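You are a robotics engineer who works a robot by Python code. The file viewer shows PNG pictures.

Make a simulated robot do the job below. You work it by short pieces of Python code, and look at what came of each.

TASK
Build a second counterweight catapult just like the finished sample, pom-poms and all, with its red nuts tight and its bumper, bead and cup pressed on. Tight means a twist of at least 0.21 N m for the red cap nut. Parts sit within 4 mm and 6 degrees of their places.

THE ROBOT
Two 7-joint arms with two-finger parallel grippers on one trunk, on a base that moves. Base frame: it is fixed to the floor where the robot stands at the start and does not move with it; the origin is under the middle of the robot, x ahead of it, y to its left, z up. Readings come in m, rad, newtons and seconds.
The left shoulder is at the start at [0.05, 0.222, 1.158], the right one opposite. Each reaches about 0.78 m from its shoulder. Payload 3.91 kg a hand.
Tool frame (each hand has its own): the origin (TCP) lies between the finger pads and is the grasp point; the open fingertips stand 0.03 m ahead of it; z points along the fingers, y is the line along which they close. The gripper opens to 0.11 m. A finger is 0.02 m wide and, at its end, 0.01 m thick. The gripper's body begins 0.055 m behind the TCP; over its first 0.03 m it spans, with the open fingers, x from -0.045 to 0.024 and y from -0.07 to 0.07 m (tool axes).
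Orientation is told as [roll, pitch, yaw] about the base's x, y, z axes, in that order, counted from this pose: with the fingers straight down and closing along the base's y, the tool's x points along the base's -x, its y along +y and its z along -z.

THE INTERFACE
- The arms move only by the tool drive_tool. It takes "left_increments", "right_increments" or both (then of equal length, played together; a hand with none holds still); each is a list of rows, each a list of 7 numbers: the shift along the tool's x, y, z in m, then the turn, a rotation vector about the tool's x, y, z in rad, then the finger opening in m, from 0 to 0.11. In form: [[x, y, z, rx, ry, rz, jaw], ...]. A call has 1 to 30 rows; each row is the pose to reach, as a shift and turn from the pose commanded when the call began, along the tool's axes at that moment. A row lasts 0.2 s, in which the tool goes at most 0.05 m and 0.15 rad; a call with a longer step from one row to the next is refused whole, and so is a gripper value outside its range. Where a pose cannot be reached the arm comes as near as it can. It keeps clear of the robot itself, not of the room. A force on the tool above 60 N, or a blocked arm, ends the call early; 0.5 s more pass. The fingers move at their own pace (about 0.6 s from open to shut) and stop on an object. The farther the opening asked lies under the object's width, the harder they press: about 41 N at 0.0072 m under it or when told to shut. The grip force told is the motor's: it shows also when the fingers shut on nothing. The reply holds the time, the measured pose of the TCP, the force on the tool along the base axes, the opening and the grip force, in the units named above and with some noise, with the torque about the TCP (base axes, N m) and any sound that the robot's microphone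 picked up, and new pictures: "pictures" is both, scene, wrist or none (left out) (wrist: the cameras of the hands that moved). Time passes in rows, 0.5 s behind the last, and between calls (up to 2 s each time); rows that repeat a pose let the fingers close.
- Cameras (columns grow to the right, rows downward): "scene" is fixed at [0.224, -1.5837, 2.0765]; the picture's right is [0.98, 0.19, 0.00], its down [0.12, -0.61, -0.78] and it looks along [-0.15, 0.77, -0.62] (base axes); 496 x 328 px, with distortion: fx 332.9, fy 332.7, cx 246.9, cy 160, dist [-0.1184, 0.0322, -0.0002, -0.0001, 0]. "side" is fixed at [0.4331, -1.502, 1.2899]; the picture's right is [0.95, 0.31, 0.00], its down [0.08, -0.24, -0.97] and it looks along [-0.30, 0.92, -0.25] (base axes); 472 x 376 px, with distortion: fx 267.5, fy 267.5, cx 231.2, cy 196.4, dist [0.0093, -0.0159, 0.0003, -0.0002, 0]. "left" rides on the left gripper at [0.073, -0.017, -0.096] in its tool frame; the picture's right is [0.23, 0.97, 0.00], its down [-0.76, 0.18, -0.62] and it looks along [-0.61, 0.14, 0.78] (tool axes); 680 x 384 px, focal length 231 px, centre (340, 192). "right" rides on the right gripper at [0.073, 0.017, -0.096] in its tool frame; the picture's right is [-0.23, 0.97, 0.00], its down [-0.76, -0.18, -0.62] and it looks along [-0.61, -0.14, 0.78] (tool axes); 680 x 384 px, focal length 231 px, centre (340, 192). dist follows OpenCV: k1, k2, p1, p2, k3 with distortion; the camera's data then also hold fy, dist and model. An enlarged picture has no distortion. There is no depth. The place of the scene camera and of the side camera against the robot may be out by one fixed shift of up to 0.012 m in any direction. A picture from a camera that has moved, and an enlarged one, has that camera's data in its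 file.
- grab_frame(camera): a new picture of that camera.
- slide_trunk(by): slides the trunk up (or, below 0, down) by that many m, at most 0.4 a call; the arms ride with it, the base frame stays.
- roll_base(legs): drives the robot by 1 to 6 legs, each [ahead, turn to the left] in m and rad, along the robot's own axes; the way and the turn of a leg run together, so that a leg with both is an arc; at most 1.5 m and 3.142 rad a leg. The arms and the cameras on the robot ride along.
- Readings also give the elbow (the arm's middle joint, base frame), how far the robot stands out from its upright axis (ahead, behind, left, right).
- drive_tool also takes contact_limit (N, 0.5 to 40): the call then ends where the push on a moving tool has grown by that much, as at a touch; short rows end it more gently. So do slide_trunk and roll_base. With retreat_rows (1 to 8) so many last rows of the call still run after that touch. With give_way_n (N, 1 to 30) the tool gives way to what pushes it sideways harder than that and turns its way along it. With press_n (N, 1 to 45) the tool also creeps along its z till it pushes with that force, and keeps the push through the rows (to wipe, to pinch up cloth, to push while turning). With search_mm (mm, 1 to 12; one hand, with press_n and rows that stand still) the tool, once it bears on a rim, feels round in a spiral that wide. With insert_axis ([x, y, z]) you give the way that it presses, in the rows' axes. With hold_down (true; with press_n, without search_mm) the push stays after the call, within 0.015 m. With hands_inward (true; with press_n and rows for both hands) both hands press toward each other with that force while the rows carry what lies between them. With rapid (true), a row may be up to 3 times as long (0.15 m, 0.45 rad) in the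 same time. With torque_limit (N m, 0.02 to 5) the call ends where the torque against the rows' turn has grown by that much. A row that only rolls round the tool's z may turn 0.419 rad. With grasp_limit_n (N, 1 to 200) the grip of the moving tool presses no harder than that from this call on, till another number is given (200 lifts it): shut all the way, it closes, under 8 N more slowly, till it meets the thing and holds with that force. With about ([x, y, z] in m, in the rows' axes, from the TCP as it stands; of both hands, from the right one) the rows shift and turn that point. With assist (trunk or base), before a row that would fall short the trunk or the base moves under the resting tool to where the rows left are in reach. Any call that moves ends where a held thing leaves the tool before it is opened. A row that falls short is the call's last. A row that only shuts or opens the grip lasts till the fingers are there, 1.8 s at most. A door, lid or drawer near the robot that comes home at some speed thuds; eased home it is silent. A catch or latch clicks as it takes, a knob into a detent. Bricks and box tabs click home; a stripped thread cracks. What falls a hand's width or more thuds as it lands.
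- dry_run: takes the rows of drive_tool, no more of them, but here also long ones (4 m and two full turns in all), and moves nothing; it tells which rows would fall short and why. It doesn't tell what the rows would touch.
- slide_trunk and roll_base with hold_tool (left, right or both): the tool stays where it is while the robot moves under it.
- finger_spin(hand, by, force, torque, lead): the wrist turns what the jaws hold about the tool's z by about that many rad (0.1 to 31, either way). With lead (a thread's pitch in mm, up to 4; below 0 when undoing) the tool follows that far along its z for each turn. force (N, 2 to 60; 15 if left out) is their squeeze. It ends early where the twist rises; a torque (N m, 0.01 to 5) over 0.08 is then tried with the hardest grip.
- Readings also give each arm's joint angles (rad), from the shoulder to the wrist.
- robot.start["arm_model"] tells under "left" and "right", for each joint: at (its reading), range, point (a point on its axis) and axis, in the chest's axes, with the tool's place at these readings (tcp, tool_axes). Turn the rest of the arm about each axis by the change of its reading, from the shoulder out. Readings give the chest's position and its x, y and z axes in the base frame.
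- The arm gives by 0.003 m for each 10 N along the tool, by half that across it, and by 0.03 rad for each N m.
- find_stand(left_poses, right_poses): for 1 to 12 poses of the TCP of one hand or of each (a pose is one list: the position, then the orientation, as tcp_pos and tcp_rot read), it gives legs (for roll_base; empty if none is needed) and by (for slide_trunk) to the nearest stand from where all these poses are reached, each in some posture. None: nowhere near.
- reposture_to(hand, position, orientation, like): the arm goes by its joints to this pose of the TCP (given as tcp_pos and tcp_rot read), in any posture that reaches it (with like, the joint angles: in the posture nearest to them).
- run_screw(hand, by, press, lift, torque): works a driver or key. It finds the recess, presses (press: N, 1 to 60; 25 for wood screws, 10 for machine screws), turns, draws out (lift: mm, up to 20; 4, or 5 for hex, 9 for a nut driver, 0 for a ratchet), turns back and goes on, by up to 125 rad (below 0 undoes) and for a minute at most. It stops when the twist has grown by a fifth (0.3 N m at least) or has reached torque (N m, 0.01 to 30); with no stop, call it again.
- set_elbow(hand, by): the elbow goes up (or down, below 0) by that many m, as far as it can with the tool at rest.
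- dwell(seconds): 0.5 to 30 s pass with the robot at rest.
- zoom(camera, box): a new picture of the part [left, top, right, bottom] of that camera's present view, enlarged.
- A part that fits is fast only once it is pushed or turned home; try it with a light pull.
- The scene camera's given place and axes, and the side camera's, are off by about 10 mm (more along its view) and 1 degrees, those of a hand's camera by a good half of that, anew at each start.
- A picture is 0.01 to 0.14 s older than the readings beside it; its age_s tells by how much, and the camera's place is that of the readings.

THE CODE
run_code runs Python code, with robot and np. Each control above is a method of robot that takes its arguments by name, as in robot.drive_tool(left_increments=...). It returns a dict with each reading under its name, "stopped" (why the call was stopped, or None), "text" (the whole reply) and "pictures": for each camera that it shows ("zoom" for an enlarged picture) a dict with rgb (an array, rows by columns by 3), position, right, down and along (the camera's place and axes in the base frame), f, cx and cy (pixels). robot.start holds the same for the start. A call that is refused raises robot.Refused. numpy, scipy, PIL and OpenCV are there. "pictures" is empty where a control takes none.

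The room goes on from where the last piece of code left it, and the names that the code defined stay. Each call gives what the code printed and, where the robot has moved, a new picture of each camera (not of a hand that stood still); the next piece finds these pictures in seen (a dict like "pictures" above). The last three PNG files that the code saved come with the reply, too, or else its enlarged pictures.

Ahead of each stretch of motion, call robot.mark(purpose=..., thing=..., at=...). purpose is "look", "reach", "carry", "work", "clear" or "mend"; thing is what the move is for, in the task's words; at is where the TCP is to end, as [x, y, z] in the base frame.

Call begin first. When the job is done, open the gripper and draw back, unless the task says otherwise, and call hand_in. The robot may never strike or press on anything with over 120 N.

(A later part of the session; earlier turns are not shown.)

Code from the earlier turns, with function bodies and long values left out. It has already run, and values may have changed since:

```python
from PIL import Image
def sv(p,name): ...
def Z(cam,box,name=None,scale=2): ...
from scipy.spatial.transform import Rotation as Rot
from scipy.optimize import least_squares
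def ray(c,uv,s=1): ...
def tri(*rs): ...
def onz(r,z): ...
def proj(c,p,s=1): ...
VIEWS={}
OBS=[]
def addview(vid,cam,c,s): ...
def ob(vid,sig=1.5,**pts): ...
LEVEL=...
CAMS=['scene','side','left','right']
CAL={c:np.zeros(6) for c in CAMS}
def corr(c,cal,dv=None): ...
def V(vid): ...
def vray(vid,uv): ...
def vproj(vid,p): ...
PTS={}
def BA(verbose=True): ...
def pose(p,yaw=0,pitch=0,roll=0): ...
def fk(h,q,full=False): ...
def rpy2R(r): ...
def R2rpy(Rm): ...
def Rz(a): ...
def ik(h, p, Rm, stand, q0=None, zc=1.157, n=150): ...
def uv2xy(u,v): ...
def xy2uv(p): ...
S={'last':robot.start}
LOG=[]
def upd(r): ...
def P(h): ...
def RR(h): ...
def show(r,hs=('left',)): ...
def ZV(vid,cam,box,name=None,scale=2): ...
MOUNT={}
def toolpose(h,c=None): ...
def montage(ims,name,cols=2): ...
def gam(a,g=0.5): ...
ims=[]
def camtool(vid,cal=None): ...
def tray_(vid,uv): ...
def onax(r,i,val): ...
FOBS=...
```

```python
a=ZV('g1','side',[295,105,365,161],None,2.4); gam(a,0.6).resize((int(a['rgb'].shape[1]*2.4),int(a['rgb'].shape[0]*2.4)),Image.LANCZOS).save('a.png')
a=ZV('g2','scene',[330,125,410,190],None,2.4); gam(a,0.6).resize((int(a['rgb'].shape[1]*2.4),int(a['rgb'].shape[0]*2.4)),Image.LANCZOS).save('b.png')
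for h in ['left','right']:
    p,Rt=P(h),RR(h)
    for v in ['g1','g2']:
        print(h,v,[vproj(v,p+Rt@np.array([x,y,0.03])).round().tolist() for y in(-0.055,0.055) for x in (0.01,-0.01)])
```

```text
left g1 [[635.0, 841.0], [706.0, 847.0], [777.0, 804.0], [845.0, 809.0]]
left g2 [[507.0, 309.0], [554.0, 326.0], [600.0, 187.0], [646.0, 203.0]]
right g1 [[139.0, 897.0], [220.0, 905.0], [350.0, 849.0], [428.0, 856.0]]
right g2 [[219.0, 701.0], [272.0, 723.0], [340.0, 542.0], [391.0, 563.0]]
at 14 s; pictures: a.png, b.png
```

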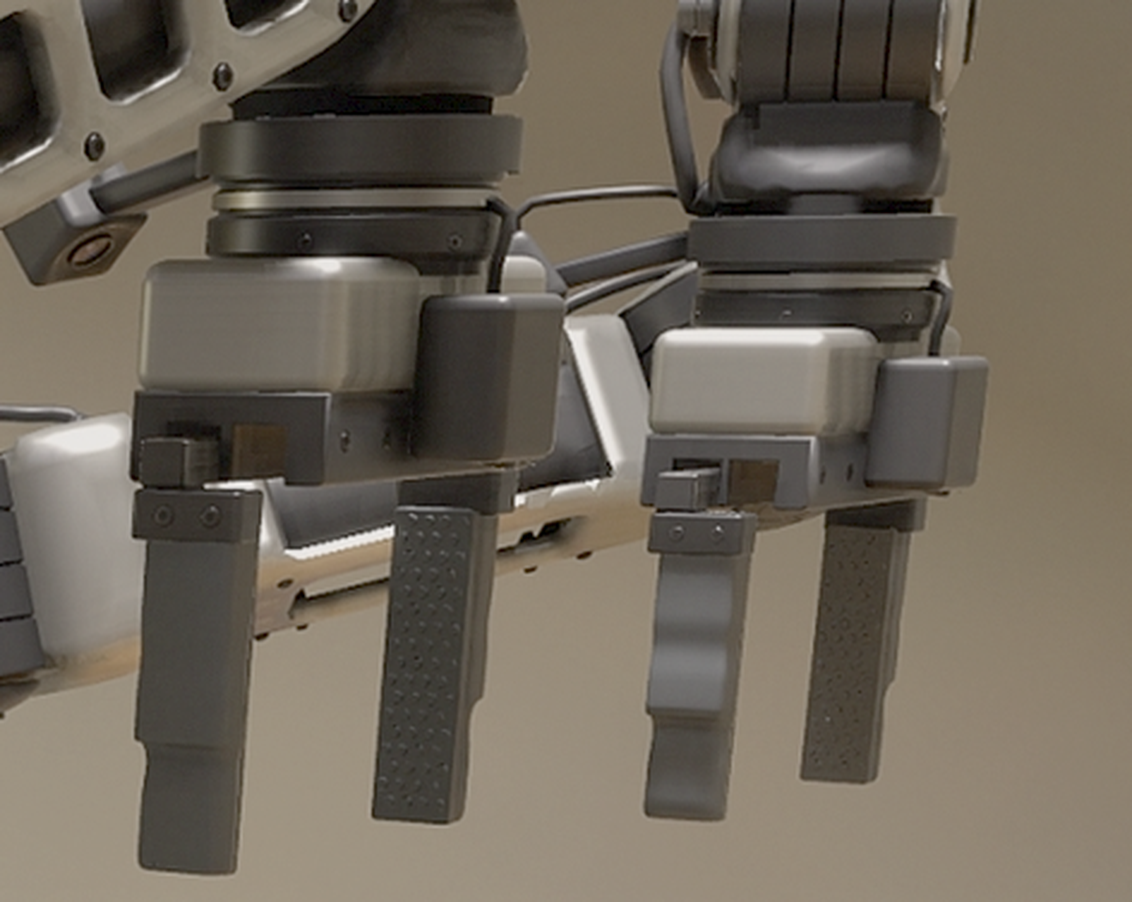

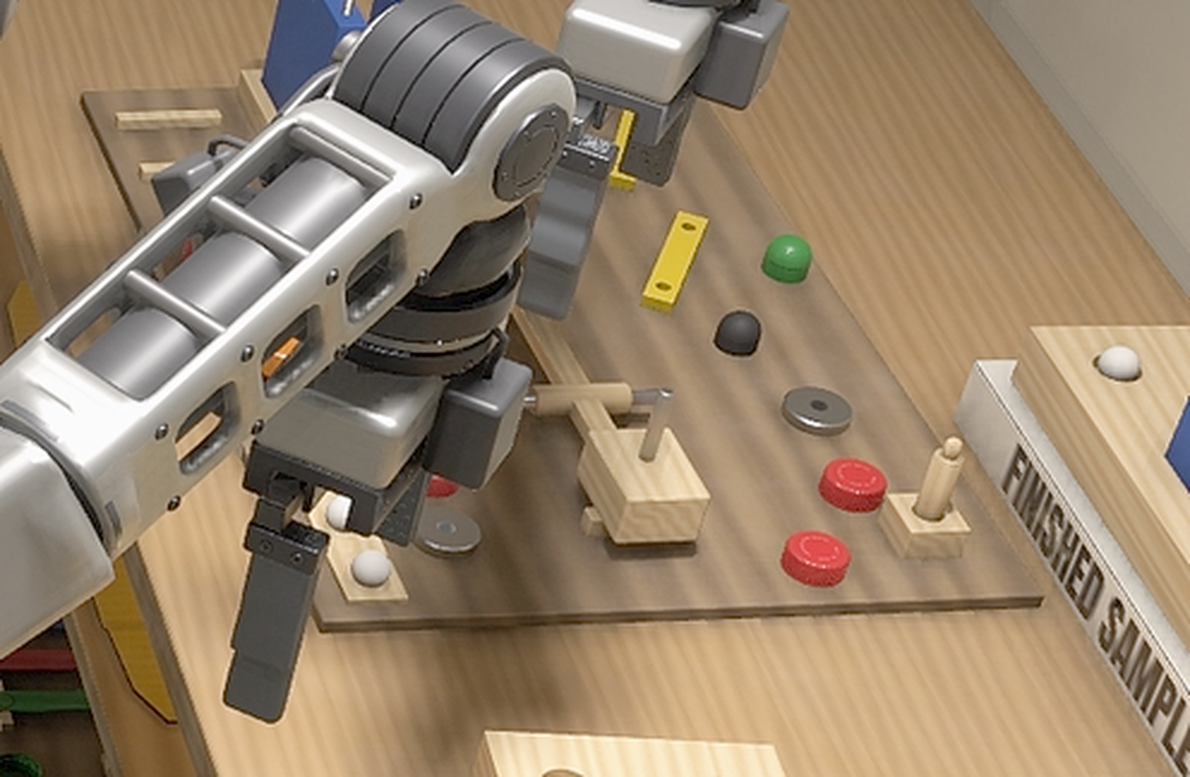

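```python
POSES={}
def newpose(h,rd=None,c=None):
    rd=rd or S['last']; pc,Rc=toolpose(h,c)
    for pid,q in POSES.items():
        if q['h']==h and np.linalg.norm(q['pc']-pc)<4e-4 and np.linalg.norm(Rot.from_matrix(q['Rc'].T@Rc).as_rotvec())<0.0012: return pid
    pf,Rf=fk(h,rd[h+'_joint angles']); A=np.array(rd['chest axes']).T
    pr=np.array(rd[h+'_tcp_pos']); Rr=rpy2R(rd[h+'_tcp_rot'])
    pid=f'{h[0]}{len(POSES)}'
    POSES[pid]=dict(h=h,pc=pc,Rc=Rc,pr=pr,Rr=Rr,pf=np.array(rd['chest position'])+A@pf,Rf=A@Rf,x=np.zeros(6))
    return pid
def pose_of(pid,x=None):
    q=POSES[pid]; x=q['x'] if x is None else x
    return q['pr']+x[:3],Rot.from_rotvec(x[3:]).as_matrix()@q['Rr']
for vid,v in VIEWS.items():
    if v['cam'] in MOUNT:
        rd=robot.start if vid[0] in 'zLR' else (LOG[1] if vid[0]=='a' else LOG[2])
        v['pid']=newpose(v['cam'],rd,v['c'])
print({k:v.get('pid') for k,v in VIEWS.items()})
for c in CAMS: CAL[c]=np.append(CAL[c][:6],0.)
def Vx(vid,cal=None,x=None):
    v=VIEWS[vid]; cal=CAL[v['cam']] if cal is None else cal; c={k:v['c'][k] for k in('position','right','down','along','f','cx','cy')}
    if 'pid' in v:
        p,Rt=pose_of(v['pid'],x); m=MOUNT[v['cam']]; Rm=Rt@m[1]; pos=p+Rt@m[0]
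    else:
        if 'Rm' not in v:
            U,_,Vt=np.linalg.svd(np.stack([c['right'],c['down'],c['along']],1)); v['Rm']=U@Vt
        Rm=v['Rm']; pos=c['position']
    pos=pos+Rm@cal[:3]; Rm=Rm@Rot.from_rotvec(cal[3:6]).as_matrix()
    c.update(position=pos,right=Rm[:,0],down=Rm[:,1],along=Rm[:,2],f=c['f']*(1+cal[6])); return c
V=Vx
def camtool(vid,cal=None):
    v=VIEWS[vid]; h=v['cam']; cal=CAL[h] if cal is None else cal; c={k:v['c'][k] for k in('f','cx','cy')}
    Rm=MOUNT[h][1]; pos=MOUNT[h][0]+Rm@cal[:3]; Rm=Rm@Rot.from_rotvec(cal[3:6]).as_matrix()
    c.update(position=pos,right=Rm[:,0],down=Rm[:,1],along=Rm[:,2],f=c['f']*(1+cal[6])); return c
def ZV(vid,cam,box,name=None,scale=2,g=None):
    a=robot.zoom(camera=cam,box=[int(round(b)) for b in box])['pictures']['zoom']; addview(vid,cam,a,scale)
    if cam in MOUNT: VIEWS[vid]['pid']=newpose(cam,None,a)
    if name:
        im=gam(a,g) if g else Image.fromarray(a['rgb']); im.resize((int(im.width*scale),int(im.height*scale)),Image.LANCZOS).save(name)
    return a
pl,pr_=VIEWS['b1']['pid'],VIEWS['fR1']['pid']
GOBS=[('g1',pr_,(372,818),(0.01,0.055,0.03)),('g1',pr_,(450,824),(-0.01,0.055,0.03)),('g1',pl,(801,779),(0.01,0.055,0.03)),('g1',pl,(869,783),(-0.01,0.055,0.03)),
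      ('g1',pr_,(237,874),(-0.01,-0.055,0.03)),('g1',pl,(725,820),(-0.01,-0.055,0.03)),('g2',pl,(663,186),(-0.01,0.055,0.03)),('g2',pr_,(406,547),(-0.01,0.055,0.03))]
ob('g2',sig=2,pin=(666,393),posttop=(954,443),w2=(818,405),yA1=(663,286),yA2=(688,227),t1=(319,622),t2=(1042,594),t4=(81,92),c1=(485,730),c2=(773,745),blkA=(623,500),blkB=(711,497),S_pom=(1119,363),pom1=(371,568))
from scipy.sparse import lil_matrix
def BA(verbose=False,sp=0.001,sr=0.002,thr=3.5):
    names=sorted({o[1] for o in OBS}); lv={n:g for g,l in LEVEL.items() for n in l}
    names=[n for n in names if len({VIEWS[o[0]].get('pid',VIEWS[o[0]]['cam']) for o in OBS if o[1]==n})>=2 or n in lv]
    obs=[o for o in OBS if o[1] in names]
    for n in names:
        if n not in PTS:
            rs=[vray(o[0],o[2]) for o in obs if o[1]==n]; PTS[n]=tri(*rs)[0] if len(rs)>1 else onz(rs[0],0.85)
    pids=sorted({VIEWS[o[0]]['pid'] for o in obs if 'pid' in VIEWS[o[0]]}|{g[1] for g in GOBS})
    ci={c:7*i for i,c in enumerate(CAMS)}; pi={p:28+6*i for i,p in enumerate(pids)}; o0=28+6*len(pids); ni={n:o0+3*i for i,n in enumerate(names)}
    x=np.concatenate([CAL[c] for c in CAMS]+[POSES[p]['x'] for p in pids]+[PTS[n] for n in names])
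    blocks=[]
    def rg(a,n): return list(range(a,a+n))
    byv={}
    for o in obs: byv.setdefault(o[0],[]).append(o)
    for v,l in byv.items():
        w=VIEWS[v]; ii=np.array([rg(ni[o[1]],3) for o in l]); uv=np.array([o[2] for o in l]); sg=np.array([o[3] for o in l])[:,None]
        def fn(x,v=v,w=w,ii=ii,uv=uv,sg=sg):
            c=Vx(v,x[ci[w['cam']]:ci[w['cam']]+7],x[pi[w['pid']]:pi[w['pid']]+6] if 'pid' in w else None)
            return ((proj(c,x[ii],w['s'])-uv)/sg).ravel()
        blocks.append((fn,rg(ci[w['cam']],7)+(rg(pi[w['pid']],6) if 'pid' in w else [])+ii.ravel().tolist(),(v,[o[1] for o in l],sg)))
    for v,uv,p in FOBS:
        k=ci[VIEWS[v]['cam']]; blocks.append((lambda x,v=v,uv=uv,p=p,k=k:(proj(camtool(v,x[k:k+7]),np.array(p),VIEWS[v]['s'])-uv)/3,rg(k,7),(v,['finger'],np.array([[3]]))))
    for v,pid,uv,p in GOBS:
        k=ci[VIEWS[v]['cam']]
        def fn(x,v=v,pid=pid,uv=uv,p=p,k=k):
            pp,Rt=pose_of(pid,x[pi[pid]:pi[pid]+6]); return (proj(Vx(v,x[k:k+7]),pp+Rt@np.array(p),VIEWS[v]['s'])-uv)/3
        blocks.append((fn,rg(k,7)+rg(pi[pid],6),(v,['gf'+pid],np.array([[3]]))))
    for c in CAMS:
        sg=np.array([.012,.012,.02]+[.012]*3+[.003]) if c in('scene','side') else np.array([.005,.005,.01]+[.008]*3+[.003])
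        blocks.append((lambda x,k=ci[c],sg=sg:x[k:k+7]/sg,rg(ci[c],7),None))
    for p in pids: blocks.append((lambda x,k=pi[p]:x[k:k+6]/np.array([sp]*3+[sr]*3),rg(pi[p],6),None))
    for g,l in LEVEL.items():
        ii=[ni[n]+2 for n in l if n in ni]
        if len(ii)>1: blocks.append((lambda x,ii=ii:(x[ii]-x[ii].mean())/0.0002,ii,None))
    for it in range(12):
        H=np.zeros((len(x),len(x)));b=np.zeros(len(x))
        for fn,ii,meta in blocks:
            r0=fn(x); J=np.zeros((len(r0),len(ii)))
            for j,k in enumerate(ii):
                x[k]+=1e-6; J[:,j]=(fn(x)-r0)/1e-6; x[k]-=1e-6
            w=1/np.sqrt(1+(r0/2)**2) if meta else np.ones(len(r0))
            H[np.ix_(ii,ii)]+=J.T@(J*w[:,None]); b[ii]+=J.T@(r0*w)
        dx=-np.linalg.solve(H+1e-3*np.eye(len(x)),b); x+=dx
        if np.abs(dx).max()<2e-5: break
    sd=np.sqrt(np.diag(np.linalg.inv(H+1e-3*np.eye(len(x)))))
    for c in CAMS: CAL[c]=x[ci[c]:ci[c]+7].copy(); print(c,CAL[c],'sd',sd[ci[c]:ci[c]+7])
    for n in names: PTS[n]=x[ni[n]:ni[n]+3].copy()
    for p in pids:
        q=POSES[p]; q['x']=x[pi[p]:pi[p]+6].copy()
        if verbose: print(p,'est-read',(q['x']*1e3).round(1),'cam-read',(np.r_[q['pc']-q['pr'],Rot.from_matrix(q['Rc']@q['Rr'].T).as_rotvec()]*1e3).round(1),'fk-read',((q['pf']-q['pr'])*1e3).round(1))
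    es=[]
    for fn,ii,meta in blocks:
        if meta:
            e=fn(x).reshape(-1,2)*meta[2]; es+=list((e**2).sum(1))
            for n,ee in zip(meta[1],e):
                if np.hypot(*ee)>thr: print(' big',meta[0],n,ee.round(1))
    print('rms',np.sqrt(np.mean(es)))
BA(True)
for n in sorted(PTS): print(n,PTS[n])
```

```text
{'z1': None, 'z2': None, 'z3': None, 'z4': 'l0', 'z5': 'l0', 'z6': 'r1', 'z7': None, 'z8': None, 'z9': None, 'z10': 'r1', 'z11': 'r1', 'z12': 'l0', 'z13': None, 'z14': None, 'L0': 'l0', 'R0': 'r1', 'a1': 'l2', 'a2': 'l2', 'a3': 'r3', 'b1': 'l4', 'b2': 'l4', 'b3': 'l4', 'fL1': 'l4', 'fL2': 'l4', 'fR1': 'r5', 'fR2': 'r5', 'g1': None, 'g2': None}
scene [ 0.0071  0.0003  0.0037  0.0077 -0.0096 -0.0098 -0.0011] sd [0.0032 0.0024 0.0055 0.0013 0.0017 0.0016 0.0027]
side [ 0.0027 -0.001  -0.0183 -0.016   0.0056  0.0108 -0.0003] sd [0.0024 0.0016 0.0042 0.0011 0.0018 0.0015 0.0027]
left [-0.0015 -0.0031  0.0106  0.0056  0.0064 -0.0025 -0.0028] sd [0.0003 0.0003 0.0005 0.0019 0.0018 0.0015 0.0018]
right [ 0.0019 -0.0018  0.0177  0.0051 -0.0012  0.0008 -0.0001] sd [0.0003 0.0003 0.0004 0.0024 0.002  0.0015 0.0021]
l0 est-read [ 0.  -1.3 -0.   1.4  0.5  0.1] cam-read [ 1.9 -1.7 -0.8 -1.1  4.3  1.2] fk-read [ 0.   0.2 -0.3]
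l2 est-read [-0.1  0.6  0.3  0.   0.9  0.8] cam-read [ 1.4 -1.1 -0.5  1.1  2.  -0.4] fk-read [-1.3  1.3  0.3]
l4 est-read [ 0.6  0.1 -0.5 -0.7  0.  -1. ] cam-read [ 3.4 -1.  -0.6 -2.6  3.5 -2.4] fk-read [-0.   1.9  0.3]
r1 est-read [-0.5  0.3  0.7 -0.8  0.5 -0.7] cam-read [ 0.6 -0.   1.2 -1.   2.  -1. ] fk-read [-0.   1.7 -0.4]
r3 est-read [-0.   0.3  0.3  0.4 -0.3  0.5] cam-read [ 0.6 -1.1  1.6  2.8  1.3 -0.4] fk-read [-1.5  0.7  0.8]
r5 est-read [-0.   0.1 -0.8  0.2 -0.1 -0.5] cam-read [ 0.3 -0.4  0.5  0.4  2.6  1.8] fk-read [-1.3  1.  -0.4]
 big z9 yA2 [-3.5  1.3]
 big z4 w4 [3.5 0.6]
 big fL1 finger [ 1.8 -4.7]
 big fL1 finger [1.8 5.5]
 big fL2 finger [-2.5 -4.5]
 big fL2 finger [-1.1  3.8]
 big fR1 finger [ 4.  -0.3]
 big fR2 finger [-2.1 -3.9]
 big fR2 finger [0.  7.3]
 big g1 gfl4 [ 2.8 -2.2]
rms 1.5036178292335034
S_axle [0.8993 0.0055 0.9982]
S_b1 [ 0.9483 -0.0977  0.9939]
S_b2 [ 0.9875 -0.089   0.9946]
S_b3 [ 0.9872 -0.0811  0.9681]
S_b4 [ 0.9475 -0.0914  0.9679]
S_n1 [0.9029 0.0397 1.024 ]
S_n2 [ 0.9166 -0.0231  1.0244]
S_n3 [0.9691 0.0547 1.0242]
S_pom [0.8841 0.1188 0.9174]
S_pomcup [0.9179 0.1288 1.059 ]
S_tip [0.9017 0.1732 1.0432]
S_ub1 [0.8938 0.0502 0.9142]
S_ub2 [ 0.9132 -0.0378  0.9148]
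S_ub3 [ 0.928  -0.0338  0.9144]
blkA [ 0.645  -0.0044  0.8878]
blkB [0.6852 0.0058 0.8883]
blkC [0.6321 0.048  0.8877]
blkD [0.6698 0.0578 0.8893]
c1 [ 0.5708 -0.1745  0.8747]
c1bot [ 0.5708 -0.1744  0.8411]
c2 [ 0.6987 -0.1574  0.8747]
c3 [ 0.7386 -0.453   0.8747]
c4 [ 0.6105 -0.4704  0.8747]
cup [0.4929 0.1211 0.8713]
d1 [ 0.6043 -0.2051  0.8748]
d2 [ 0.6733 -0.1957  0.8747]
hole [ 0.6674 -0.4127  0.8747]
n1 [0.5625 0.0445 0.8596]
n2 [0.743  0.0115 0.8597]
n3 [0.7686 0.0759 0.8596]
n4 [0.456  0.212  0.8596]
pb1 [ 0.5182 -0.0647  0.852 ]
pb2 [ 0.5469 -0.0576  0.8524]
pb3 [0.4892 0.0466 0.8511]
peg [0.6023 0.2361 0.8766]
pin [0.6577 0.031  0.9292]
pom1 [ 0.5283 -0.0459  0.8589]
pom2 [ 0.5177 -0.0051  0.8589]
pom3 [0.5068 0.0354 0.8589]
posttop [0.7972 0.0453 0.9092]
rk1 [0.5    0.28   0.8668]
rk2 [0.5867 0.306  0.8645]
s1a [ 0.6072 -0.2746  0.8747]
s1b [ 0.6228 -0.2726  0.8748]
s1c [ 0.635  -0.362   0.8746]
s1d [ 0.6193 -0.3645  0.8748]
s2a [ 0.6738 -0.2657  0.8747]
s2b [ 0.69   -0.2635  0.8747]
s2c [ 0.702  -0.3529  0.8747]
s2d [ 0.6862 -0.3554  0.8747]
stA1 [0.5111 0.3074 0.9716]
stA2 [0.4944 0.3689 0.9717]
stB1 [0.564  0.3214 0.9716]
stB2 [0.5474 0.3822 0.9717]
t1 [ 0.5065 -0.0781  0.8463]
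t2 [0.852  0.016  0.8463]
t3 [0.732  0.4685 0.8463]
t4 [0.3856 0.3742 0.8463]
tipA [0.5877 0.2685 0.8689]
tipB [0.6003 0.2721 0.8691]
w1 [ 0.5669 -0.0028  0.8556]
w2 [0.7603 0.1391 0.8556]
w3 [0.512  0.2419 0.8556]
w4 [0.6285 0.3272 0.8557]
yA1 [0.6928 0.2315 0.8557]
yA2 [0.7121 0.2922 0.8557]
yB1 [0.6831 0.347  0.8556]
yB2 [0.6972 0.4089 0.8557]
at 14 s; pictures: none, as the robot has not moved
```

```python
FOBS[:]=[(v,uv,(np.sign(p[0])*0.0095,p[1],p[2])) for v,uv,p in FOBS]
from scipy.spatial.transform import Slerp
CMD={h:[P(h),RR(h)] for h in ['left','right']}; JAW={'left':0.11,'right':0.11}
def Ry(yaw): return rpy2R([0,0,yaw])
def dense(p0,R0_,j0,wps,rad=0.04):
    ps=[np.array(p0,float)]+[np.array(w[0],float) for w in wps]; Rs=[R0_]; js=[j0]
    for w in wps:
        Rs.append(Rs[-1] if w[1] is None else w[1]); js.append(js[-1] if (len(w)<3 or w[2] is None) else w[2])
    n=len(ps)-1; L=[np.linalg.norm(ps[i+1]-ps[i]) for i in range(n)]
    u=np.linspace(0,n,300*n+1); k=np.minimum(u.astype(int),n-1); t=u-k
    pp=np.array(ps)[k]*(1-t[:,None])+np.array(ps)[k+1]*t[:,None]
    for i in range(1,n):
        if L[i-1]<1e-6 or L[i]<1e-6: continue
        d=min(rad,0.45*L[i-1],0.45*L[i]); a=d/L[i-1]; b=d/L[i]
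        m=(u>i-a)&(u<i+b); s=np.where(u[m]<i,0.5*(u[m]-(i-a))/a,0.5+0.5*(u[m]-i)/b)[:,None]
        A=ps[i]+(ps[i-1]-ps[i])*a; B=ps[i]+(ps[i+1]-ps[i])*b
        pp[m]=(1-s)**2*A+2*s*(1-s)*ps[i]+s**2*B
    Rr=Slerp(np.arange(n+1),Rot.from_matrix(np.array(Rs)))(u); jj=np.interp(u,np.arange(n+1),js)
    return pp,Rr,jj
def timed(p0,R0_,j0,wps,v=0.04,w=0.125,rad=0.04,N=None,acc=0.4,vend=0.25):
    pp,Rr,jj=dense(p0,R0_,j0,wps,rad)
    ds=np.maximum(np.linalg.norm(np.diff(pp,axis=0),axis=1)/v,(Rr[:-1].inv()*Rr[1:]).magnitude()/w)+1e-7
    s=np.r_[0,np.cumsum(ds)]
    sp=np.minimum(1,np.minimum(np.sqrt(0.3**2+2*acc*s),np.sqrt((vend*0.6)**2+2*acc*0.5*(s[-1]-s))))
    t=np.r_[0,np.cumsum(ds/((sp[1:]+sp[:-1])/2))]
    n=max(1,int(np.ceil(t[-1]))) if N is None else N
    x=np.interp(np.arange(1,n+1)*t[-1]/n,t,np.arange(len(t)))
    sl=Slerp(np.arange(len(t)),Rr)
    return np.stack([np.interp(x,np.arange(len(t)),pp[:,i]) for i in range(3)],1),sl(np.minimum(x,len(t)-1)).as_matrix(),np.interp(x,np.arange(len(t)),jj)
def rows_for(h,wps,**kw):
    p0,R0_=CMD[h]; pp,Rr,jj=timed(p0,R0_,JAW[h],wps,**kw)
    return [[*map(float,R0_.T@(p-p0)),*map(float,Rot.from_matrix(R0_.T@Q).as_rotvec()),float(np.clip(j,0,0.11))] for p,Q,j in zip(pp,Rr,jj)]
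def sync(h): CMD[h]=[P(h),RR(h)]
def drive(rows,**kw):
    r=upd(robot.drive_tool(**{h+'_increments':x for h,x in rows.items()},**kw))
    for h,x in rows.items():
        p0,R0_=CMD[h]; l=np.array(x[-1]); JAW[h]=float(l[6])
        CMD[h]=[p0+R0_@l[:3],R0_@Rot.from_rotvec(l[3:6]).as_matrix()]
        if r['stopped'] or any(k in kw for k in('press_n','give_way_n')): sync(h)
    show(r,tuple(rows))
    for h in rows: print('  meas-cmd',((P(h)-CMD[h][0])*1e3).round(1),(Rot.from_matrix(RR(h)@CMD[h][1].T).as_rotvec()*1e3).round(1),'elbow',r[h+'_elbow'],'chest z',r['chest position'][2])
    return r
PK=('v','w','rad','N','acc','vend')
def go(h,wps,hold=0,**kw):
    pk={k:kw.pop(k) for k in PK if k in kw}; rows=rows_for(h,wps,**pk); rows+= [rows[-1]]*hold
    assert len(rows)<=30,len(rows)
    return drive({h:rows},**kw)
def go2(wl,wr,**kw):
    pk={k:kw.pop(k) for k in PK if k in kw}
    n=max(len(rows_for('left',wl,**pk)),len(rows_for('right',wr,**pk)))
    return drive({'left':rows_for('left',wl,N=n,**pk),'right':rows_for('right',wr,N=n,**pk)},**kw)
def dry(h,wps,**pk):
    rows=rows_for(h,wps,**pk); r=robot.dry_run(**{h+'_increments':rows}); print(len(rows),'rows:',r['text'])
def grip(h,j,n=1,**kw): return drive({h:[[0,0,0,0,0,0,j]]*n},**kw)
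UP=np.array([0,0,1.])
ARMAZ=np.arctan2(*(PTS['peg']-PTS['pin'])[[1,0]]); print('arm az',ARMAZ, 'plate az',np.arctan2(*(PTS['c1']-PTS['c4'])[[1,0]]))
RH=rpy2R([0,-np.radians(50),np.radians(40)]); print(RH)
pinc=np.array([*PTS['pin'][:2],0.907])
tcpR=pinc-RH[:,2]*0.020
dry('right',[(tcpR-RH[:,2]*0.08+UP*0.03,RH,0.04),(tcpR,RH)])
cup=PTS['cup'].copy()
dry('left',[([cup[0],cup[1],1.02],Ry(0.7),0.07),([cup[0],cup[1],0.885],Ry(ARMAZ))])
dry('left',[([cup[0],cup[1],1.02],Ry(0.7),0.07),([cup[0],cup[1],0.885],Ry(ARMAZ)),([0.602,0.236,0.92],Ry(ARMAZ))])
```

```text
arm az 1.8348827655863644 plate az 1.7043303557435017
[[-0.4924 -0.6428  0.5868]
 [-0.4132  0.766   0.4924]
 [-0.766  -0.     -0.6428]]
18 rows: right hand would fall short: row 15, 16, 17, 18 (row 15: joint 2 at its end (1 is at the shoulder); short by 0.029 m and 0.0 rad; no clear posture reaches the last pose from here; with assist the robot looks for a place from which the rows are in reach)
21 rows: every row is in reach
25 rows: every row is in reach
at 14 s; pictures: scene, side
```

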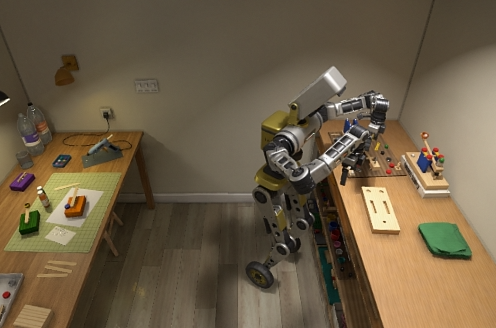

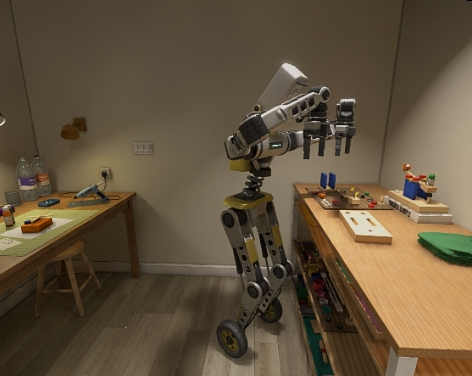

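```python
def stand(): 
    c=S['last']['chest position']; return (c[0],c[1],S['last']['robot x, y, heading'][2])
for hd in [-0.425,-0.3,-0.2,-0.1]:
  for tilt in [40,50,60]:
    out=[]
    for az in [30,40,50,60,70]:
        Rh=rpy2R([0,-np.radians(tilt),np.radians(az)]); q,e,el=ik('right',pinc-Rh[:,2]*0.02,Rh,(0.1537,-0.1708,hd),q0=S['last']['right_joint angles'],zc=1.187,n=80)
        out.append((az,round(float(e),3),round(float(q[1]),2),round(float(q[3]),2)))
    print(hd,tilt,out)
```

```text
-0.425 40 [(30, 0.105, -0.38, 1.09), (40, 0.088, -0.38, 1.06), (50, 0.096, -0.38, 0.98), (60, 0.061, -0.38, 1.07), (70, 0.073, -0.38, 1.12)]
-0.425 50 [(30, 0.087, -0.38, 1.12), (40, 0.072, -0.38, 1.08), (50, 0.068, -0.38, 1.0), (60, 0.044, -0.38, 1.04), (70, 0.059, -0.38, 1.07)]
-0.425 60 [(30, 0.05, -0.38, 1.13), (40, 0.041, -0.38, 1.08), (50, 0.027, -0.38, 1.04), (60, 0.03, -0.38, 1.02), (70, 0.049, -0.38, 1.05)]
-0.3 40 [(30, 0.073, -0.38, 1.04), (40, 0.042, -0.38, 1.02), (50, 0.043, -0.38, 0.96), (60, 0.028, -0.38, 0.97), (70, 0.046, -0.38, 1.04)]
-0.3 50 [(30, 0.049, -0.38, 1.08), (40, 0.025, -0.38, 1.06), (50, 0.012, -0.38, 0.99), (60, 0.01, -0.38, 0.97), (70, 0.057, -0.38, 0.99)]
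-0.3 60 [(30, 0.021, -0.38, 1.12), (40, 0.0, -0.38, 1.07), (50, 0.0, -0.36, 1.04), (60, 0.0, -0.37, 0.96), (70, 0.016, -0.38, 0.93)]
-0.2 40 [(30, 0.028, -0.38, 1.03), (40, 0.005, -0.38, 1.01), (50, 0.0, -0.38, 0.95), (60, 0.005, -0.38, 0.93), (70, 0.042, -0.31, 1.01)]
-0.2 50 [(30, 0.0, -0.38, 1.09), (40, 0.0, -0.34, 1.11), (50, 0.0, -0.29, 1.09), (60, 0.0, -0.27, 1.03), (70, 0.026, -0.31, 1.06)]
-0.2 60 [(30, 0.002, -0.38, 1.16), (40, 0.0, -0.3, 1.19), (50, 0.0, -0.22, 1.17), (60, 0.0, -0.21, 1.1), (70, 0.0, -0.38, 0.97)]
-0.1 40 [(30, 0.0, -0.34, 1.08), (40, 0.0, -0.28, 1.11), (50, 0.0, -0.23, 1.09), (60, 0.0, -0.21, 1.05), (70, 0.028, -0.19, 1.09)]
-0.1 50 [(30, 0.0, -0.29, 1.2), (40, 0.0, -0.21, 1.23), (50, 0.0, -0.15, 1.22), (60, 0.0, -0.13, 1.17), (70, 0.019, -0.2, 1.14)]
-0.1 60 [(30, 0.0, -0.3, 1.27), (40, 0.002, -0.3, 1.29), (50, 0.0, -0.09, 1.28), (60, 0.0, -0.07, 1.22), (70, 0.0, -0.27, 1.12)]
at 14 s; pictures: none, as the robot has not moved
```

```python
robot.mark(purpose='reach',thing='cup and catapult arm',at=[0.541,-0.057,1.175])
r=upd(robot.roll_base(legs=[[0,0.28]])); show(r,('left','right')); print(r['robot x, y, heading'],r['chest position'])
sync('left');sync('right')
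RH=rpy2R([0,-np.radians(50),np.radians(48)]); tcpR=pinc-RH[:,2]*0.020
dry('right',[(tcpR-RH[:,2]*0.08+UP*0.03,RH,0.04),(tcpR,RH)])
dry('left',[([cup[0],cup[1],1.02],Ry(0.7),0.07),([cup[0],cup[1],0.885],Ry(ARMAZ)),([0.602,0.236,0.92],Ry(ARMAZ))])
```

```text
t 15.4 stopped None
  left [ 0.5428 -0.056   1.1753] [ 0.001 -0.002 -0.147] F [0.1, -0.6, -0.3] T [0.01, 0.01, 0.01] w 0.1101 g 0.1 q [1.852, 0.782, -1.286, 1.93, -1.192, 1.936, -1.892]
  right [ 0.5057 -0.3752  1.1955] [-0.001  0.    -0.149] F [-0.1, -0.6, -0.2] T [-0.01, -0.01, -0.03] w 0.1101 g 0.2 q [1.895, 0.684, -1.292, 1.834, -1.175, 1.955, -1.876]
  >> ['stops so far: 1']
[0.158, -0.1711, -0.147] [0.1537, -0.1712, 1.187]
16 rows: right hand would fall short: row 10, 11, 12, 13, 14, 15, 16 (row 10: the arm would meet the other arm; short by 0.012 m and 0.035 rad; another posture of the arm reaches the last pose; with assist the robot looks for a place from which the rows are in reach)
23 rows: every row is in reach
at 15 s; pictures: scene, right, left, side
```

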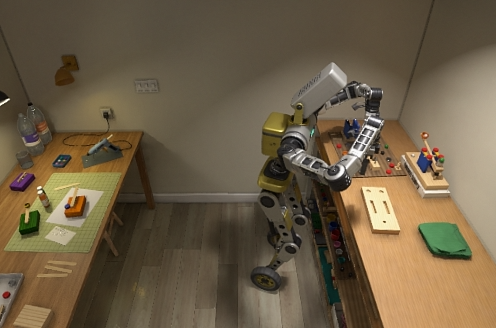

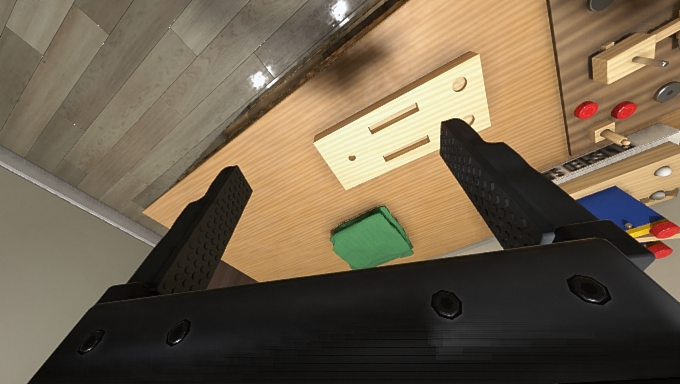

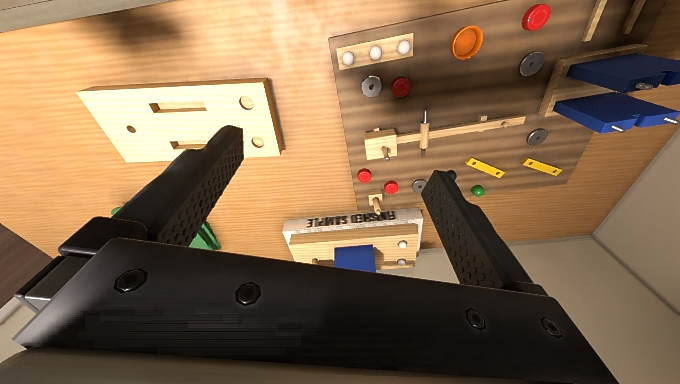

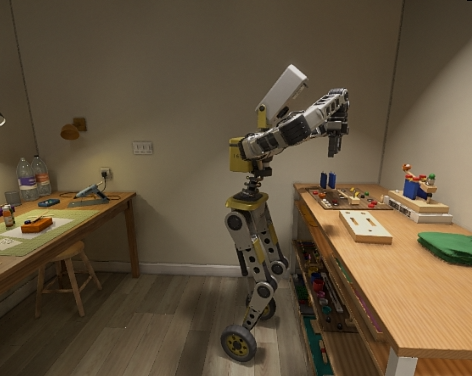

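```python
ZV('c1','left',[325,10,555,200],'a.png',2)
ZV('c2','right',[305,45,505,195],'b.png',2)
ZV('c3','right',[560,30,680,160],'c.png',2)
wl=[([cup[0]+0.01,cup[1]-0.02,1.06],Ry(1.3),0.08),([cup[0],cup[1],0.955],Ry(ARMAZ),0.07)]
wr=[(tcpR-RH[:,2]*0.075+UP*0.02,RH,0.04)]
n=max(len(rows_for('left',wl)),len(rows_for('right',wr)))
print(n,robot.dry_run(left_increments=rows_for('left',wl,N=n),right_increments=rows_for('right',wr,N=n))['text'])
```

```text
19 every row is in reach
at 15 s; pictures: scene, side, a.png, b.png, c.png
```

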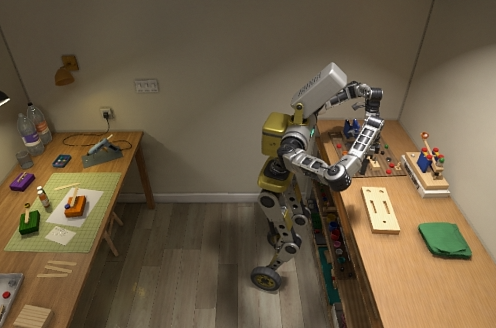

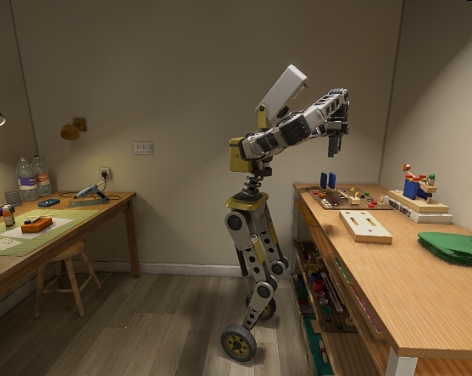

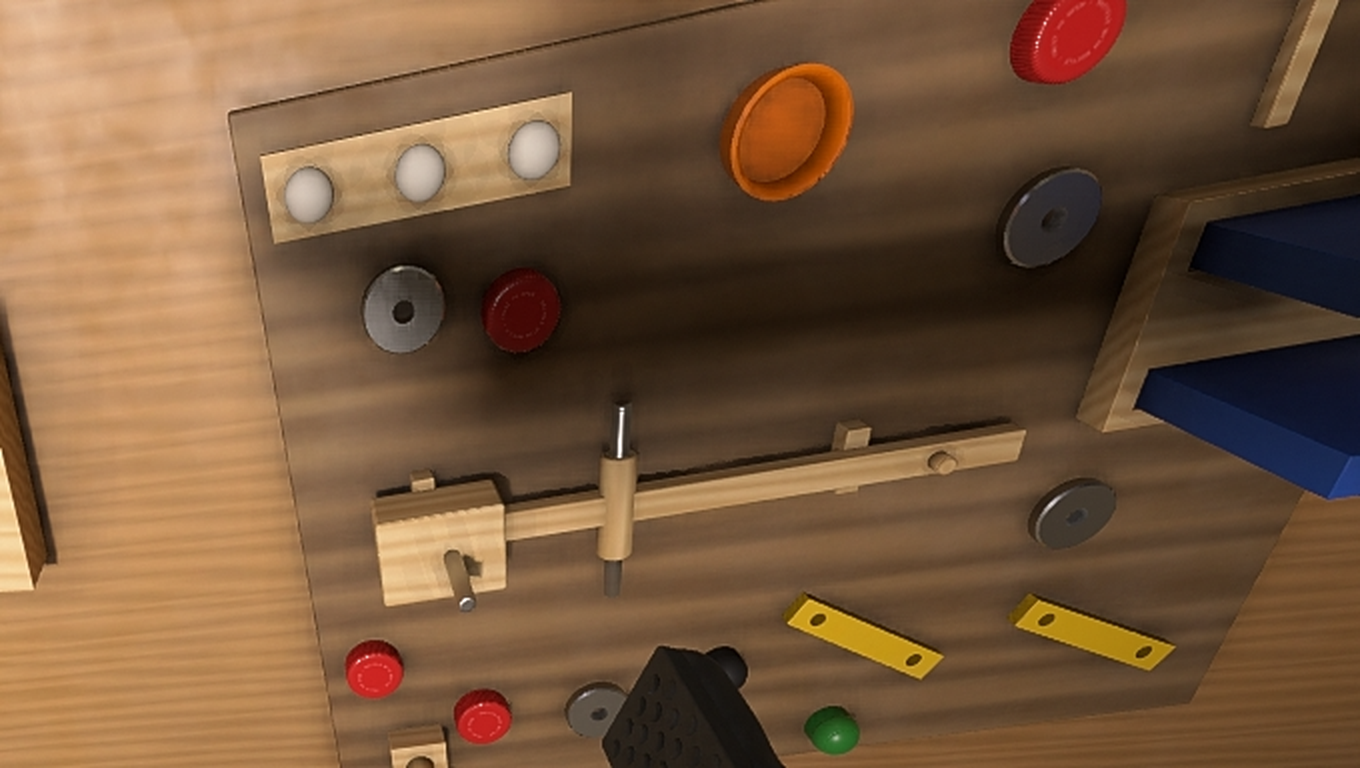

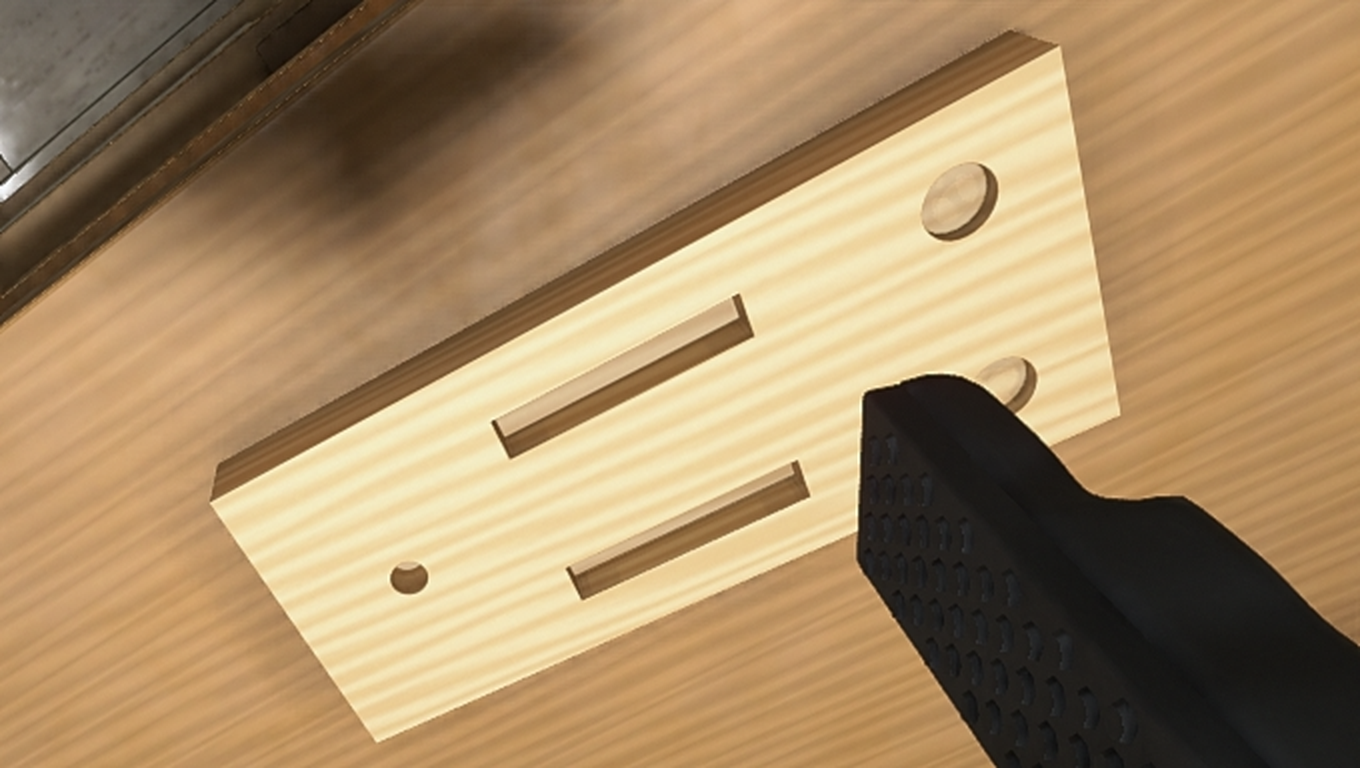

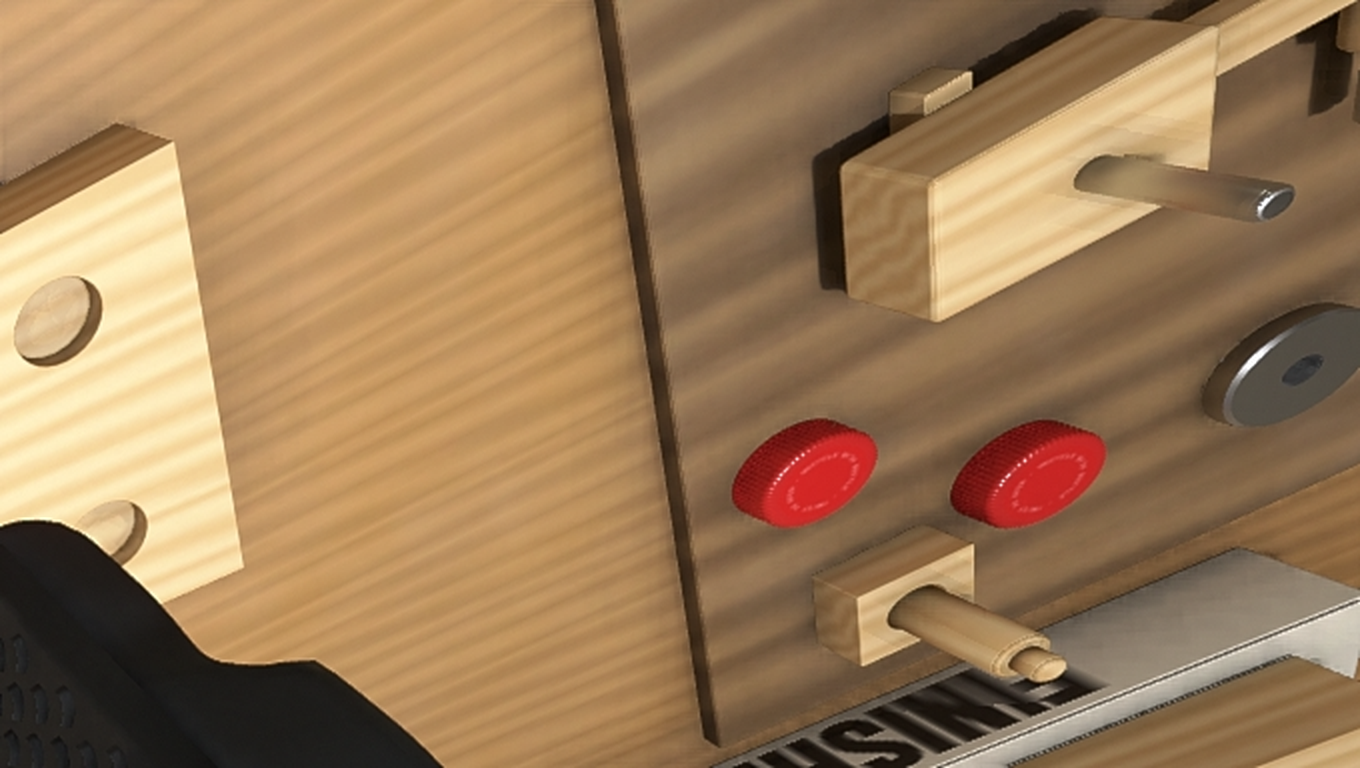

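```python
ob('c1',t1=(228,115),pb1=(260,156),pb2=(274,244),pb3=(572,92),pom1=(309,195),pom2=(420,172),pom3=(534,150),w1=(403,312),w2=(599,713),w3=(1054,219),w4=(1076,516),cup=(793,131),peg=(945,464),pin=(467,605),yA1=(817,620),yA2=(913,659),yB1=(1047,620),yB2=(1144,652),n2=(374,676),n3=(483,723),n1=(524,313),n4=(1074,34),blkA=(375,524),blkB=(385,605),blkC=(504,504),blkD=(506,587),tipA=(1026,431),tipB=(1019,460),rk2=(1105,431))
ob('c2',c1=(1060,46),c2=(1121,415),c3=(376,742),c4=(210,501),c1bot=(1012,30),hole=(409,577),d1=(959,201),s1a=(740,293),s1b=(754,335),s1c=(510,459),s1d=(491,422),s2a=(797,460),s2b=(810,496),s2c=(581,600),s2d=(566,568))
ob('c3',sig=2.5,c1=(174,142),c2=(244,567),c1bot=(119,124),d1=(58,320),pin=(1276,204),posttop=(1051,668),n2=(823,481),n3=(1047,481),w2=(1302,369),blkA=(931,182),blkB=(937,321),blkC=(1219,29),t2=(720,746))
BA(True)
print({n:PTS[n] for n in ['cup','pin','peg','posttop']})
cup=PTS['cup'].copy(); pinc=np.array([*PTS['pin'][:2],0.907]); tcpR=pinc-RH[:,2]*0.020
wl=[([cup[0]+0.01,cup[1]-0.02,1.06],Ry(1.3),0.08),([cup[0],cup[1],0.955],Ry(ARMAZ),0.07)]
wr=[(tcpR-RH[:,2]*0.075+UP*0.02,RH,0.04)]
robot.mark(purpose='reach',thing='cup',at=[cup[0],cup[1],0.885])
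r=go2(wl,wr)
```

```text
scene [ 0.0082  0.0007  0.0029  0.0082 -0.0103 -0.0093 -0.0011] sd [0.003  0.0023 0.0052 0.0012 0.0016 0.0015 0.0027]
side [ 0.003  -0.0007 -0.0188 -0.0156  0.0053  0.0112 -0.0003] sd [0.0023 0.0016 0.004  0.0011 0.0017 0.0014 0.0027]
left [-0.0014 -0.0029  0.0107  0.007   0.0059 -0.0024 -0.0033] sd [0.0003 0.0003 0.0005 0.0018 0.0016 0.0013 0.0018]
right [ 0.0019 -0.0016  0.018   0.0063 -0.0011  0.0002 -0.0011] sd [0.0003 0.0003 0.0004 0.0021 0.0018 0.0014 0.0019]
l0 est-read [ 0.1 -0.9  0.1  1.9  0.1  0.4] cam-read [ 1.9 -1.7 -0.8 -1.1  4.3  1.2] fk-read [ 0.   0.2 -0.3]
l2 est-read [ 0.1  0.7  0.4 -0.4  0.7  0.8] cam-read [ 1.4 -1.1 -0.5  1.1  2.  -0.4] fk-read [-1.3  1.3  0.3]
l4 est-read [ 0.8  0.3 -0.3 -0.8 -0.4 -0.7] cam-read [ 3.4 -1.  -0.6 -2.6  3.5 -2.4] fk-read [-0.   1.9  0.3]
l6 est-read [-0.2 -1.  -0.3 -0.4  1.  -1. ] cam-read [ 3.4 -2.6 -0.2 -1.3  1.  -1.2] fk-read [-1.4  0.3 -0.2]
r1 est-read [-0.4  0.4  0.8 -0.7  0.2 -1.1] cam-read [ 0.6 -0.   1.2 -1.   2.  -1. ] fk-read [-0.   1.7 -0.4]
r3 est-read [ 0.   0.1  0.4  0.2 -0.4 -0.1] cam-read [ 0.6 -1.1  1.6  2.8  1.3 -0.4] fk-read [-1.5  0.7  0.8]
r5 est-read [ 0.2  0.1 -0.8  0.2 -0.1 -0.5] cam-read [ 0.3 -0.4  0.5  0.4  2.6  1.8] fk-read [-1.3  1.  -0.4]
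r7 est-read [-0.6  0.4 -0.4 -0.1  0.4  1.6] cam-read [-1.1 -0.1  0.9  2.5  0.  -0.1] fk-read [-2.5  1.  -1. ]
 big z9 blkA [ 3.8 -1.1]
 big z9 yA2 [-3.7  1.2]
 big z4 w4 [3.6 0.5]
 big z4 blkC [0.7 3.5]
 big g2 blkA [3.8 0.5]
 big c3 n2 [-3.8 -0.2]
 big fL2 finger [-4.8 -0.9]
 big fR1 finger [ 0.3 -5.4]
 big g1 gfl4 [-2.5 -2.7]
 big g1 gfl4 [ 3.  -2.7]
rms 1.4026795466974442
{'cup': array([0.4925, 0.1215, 0.8715]), 'pin': array([0.6579, 0.0314, 0.9293]), 'peg': array([0.6022, 0.2364, 0.8766]), 'posttop': array([0.7972, 0.0457, 0.909 ])}
t 20.0 stopped None
  left [0.4909 0.1214 0.957 ] [0.003 0.    1.83 ] F [-0.4, 1.0, 0.1] T [0.03, 0.0, 0.03] w 0.0704 g 0.1 q [1.525, 1.576, -1.698, 2.321, -1.684, 1.447, -0.412]
  right [ 0.6097 -0.0236  0.9867] [-0.005 -0.873  0.84 ] F [0.3, 0.6, 0.3] T [-0.01, -0.03, -0.02] w 0.04 g 0.1 q [1.468, -0.035, -1.726, 1.585, -2.386, 0.801, -2.149]
  >> ["left joints allow a turn about the tool's z of: [2.443, -3.316]", "right joints allow a turn about the tool's z of: [6.109, -2.094]", 'stops so far: 1']
  meas-cmd [-1.6 -0.1  2. ] [-0.8  2.9 -4.9] elbow [0.2999, 0.3327, 1.1858] chest z 1.1872
  meas-cmd [ 0.5 -0.9 -1.4] [-1.9 -2.6 -1.6] elbow [0.4674, -0.4118, 1.1565] chest z 1.1872
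at 20 s; pictures: scene, right, left, side
```

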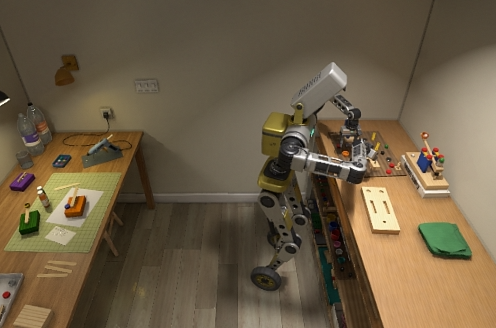

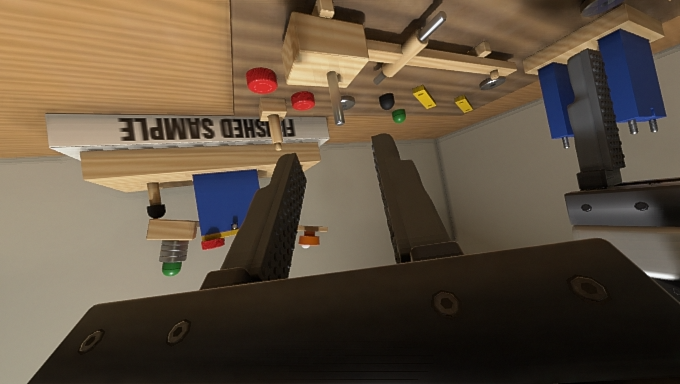

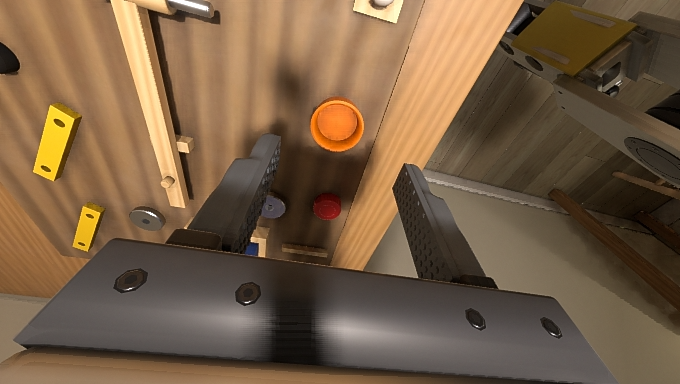

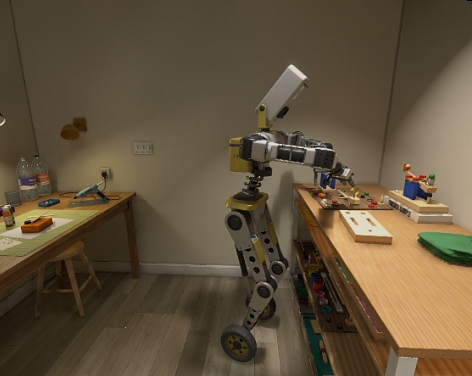

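```python
def mark_pts(vid,names,name,g=None,pts=None):
    v=VIEWS[vid]; im=gam(v['c'],g) if g else Image.fromarray(v['c']['rgb']); s=v['s']
    im=np.array(im.resize((int(im.width*s),int(im.height*s)),Image.LANCZOS)); out={}
    for n in names:
        uv=vproj(vid,PTS[n])
        if 0<=uv[0]<im.shape[1] and 0<=uv[1]<im.shape[0]: out[n]=tuple(uv.round().astype(int).tolist())
    Image.fromarray(im).save(name); print(vid,out)
ZV('d1','left',[250,85,450,225]); mark_pts('d1',PTS,'a.png',0.8)
ZV('d2','left',[20,95,220,255]); mark_pts('d2',PTS,'b.png',0.8)
ZV('d3','right',[240,10,520,165]); mark_pts('d3',PTS,'c.png',0.7)
```

```text
d1 {'cup': (617, 223), 'n4': (561, 677), 'w3': (243, 666)}
d2 {'peg': (804, 417), 'rk1': (1286, 688), 'rk2': (889, 630), 't3': (308, 766), 'tipA': (892, 533), 'tipB': (824, 525), 'w3': (1298, 534), 'w4': (708, 599), 'yA1': (296, 125), 'yA2': (231, 345), 'yB1': (439, 574), 'yB2': (400, 709)}
d3 {'blkA': (286, 180), 'blkB': (225, 355), 'n2': (106, 370), 'n3': (309, 465), 'peg': (1247, 324), 'pin': (488, 549), 'posttop': (185, 678), 't3': (1078, 519), 'tipA': (1351, 291), 'tipB': (1296, 322), 'w2': (506, 469), 'w4': (1234, 368), 'yA1': (882, 414), 'yA2': (926, 469), 'yB1': (1079, 455), 'yB2': (1109, 492), 'blkC': (631, 230), 'blkD': (521, 375)}
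at 20 s; pictures: a.png, b.png, c.png
```

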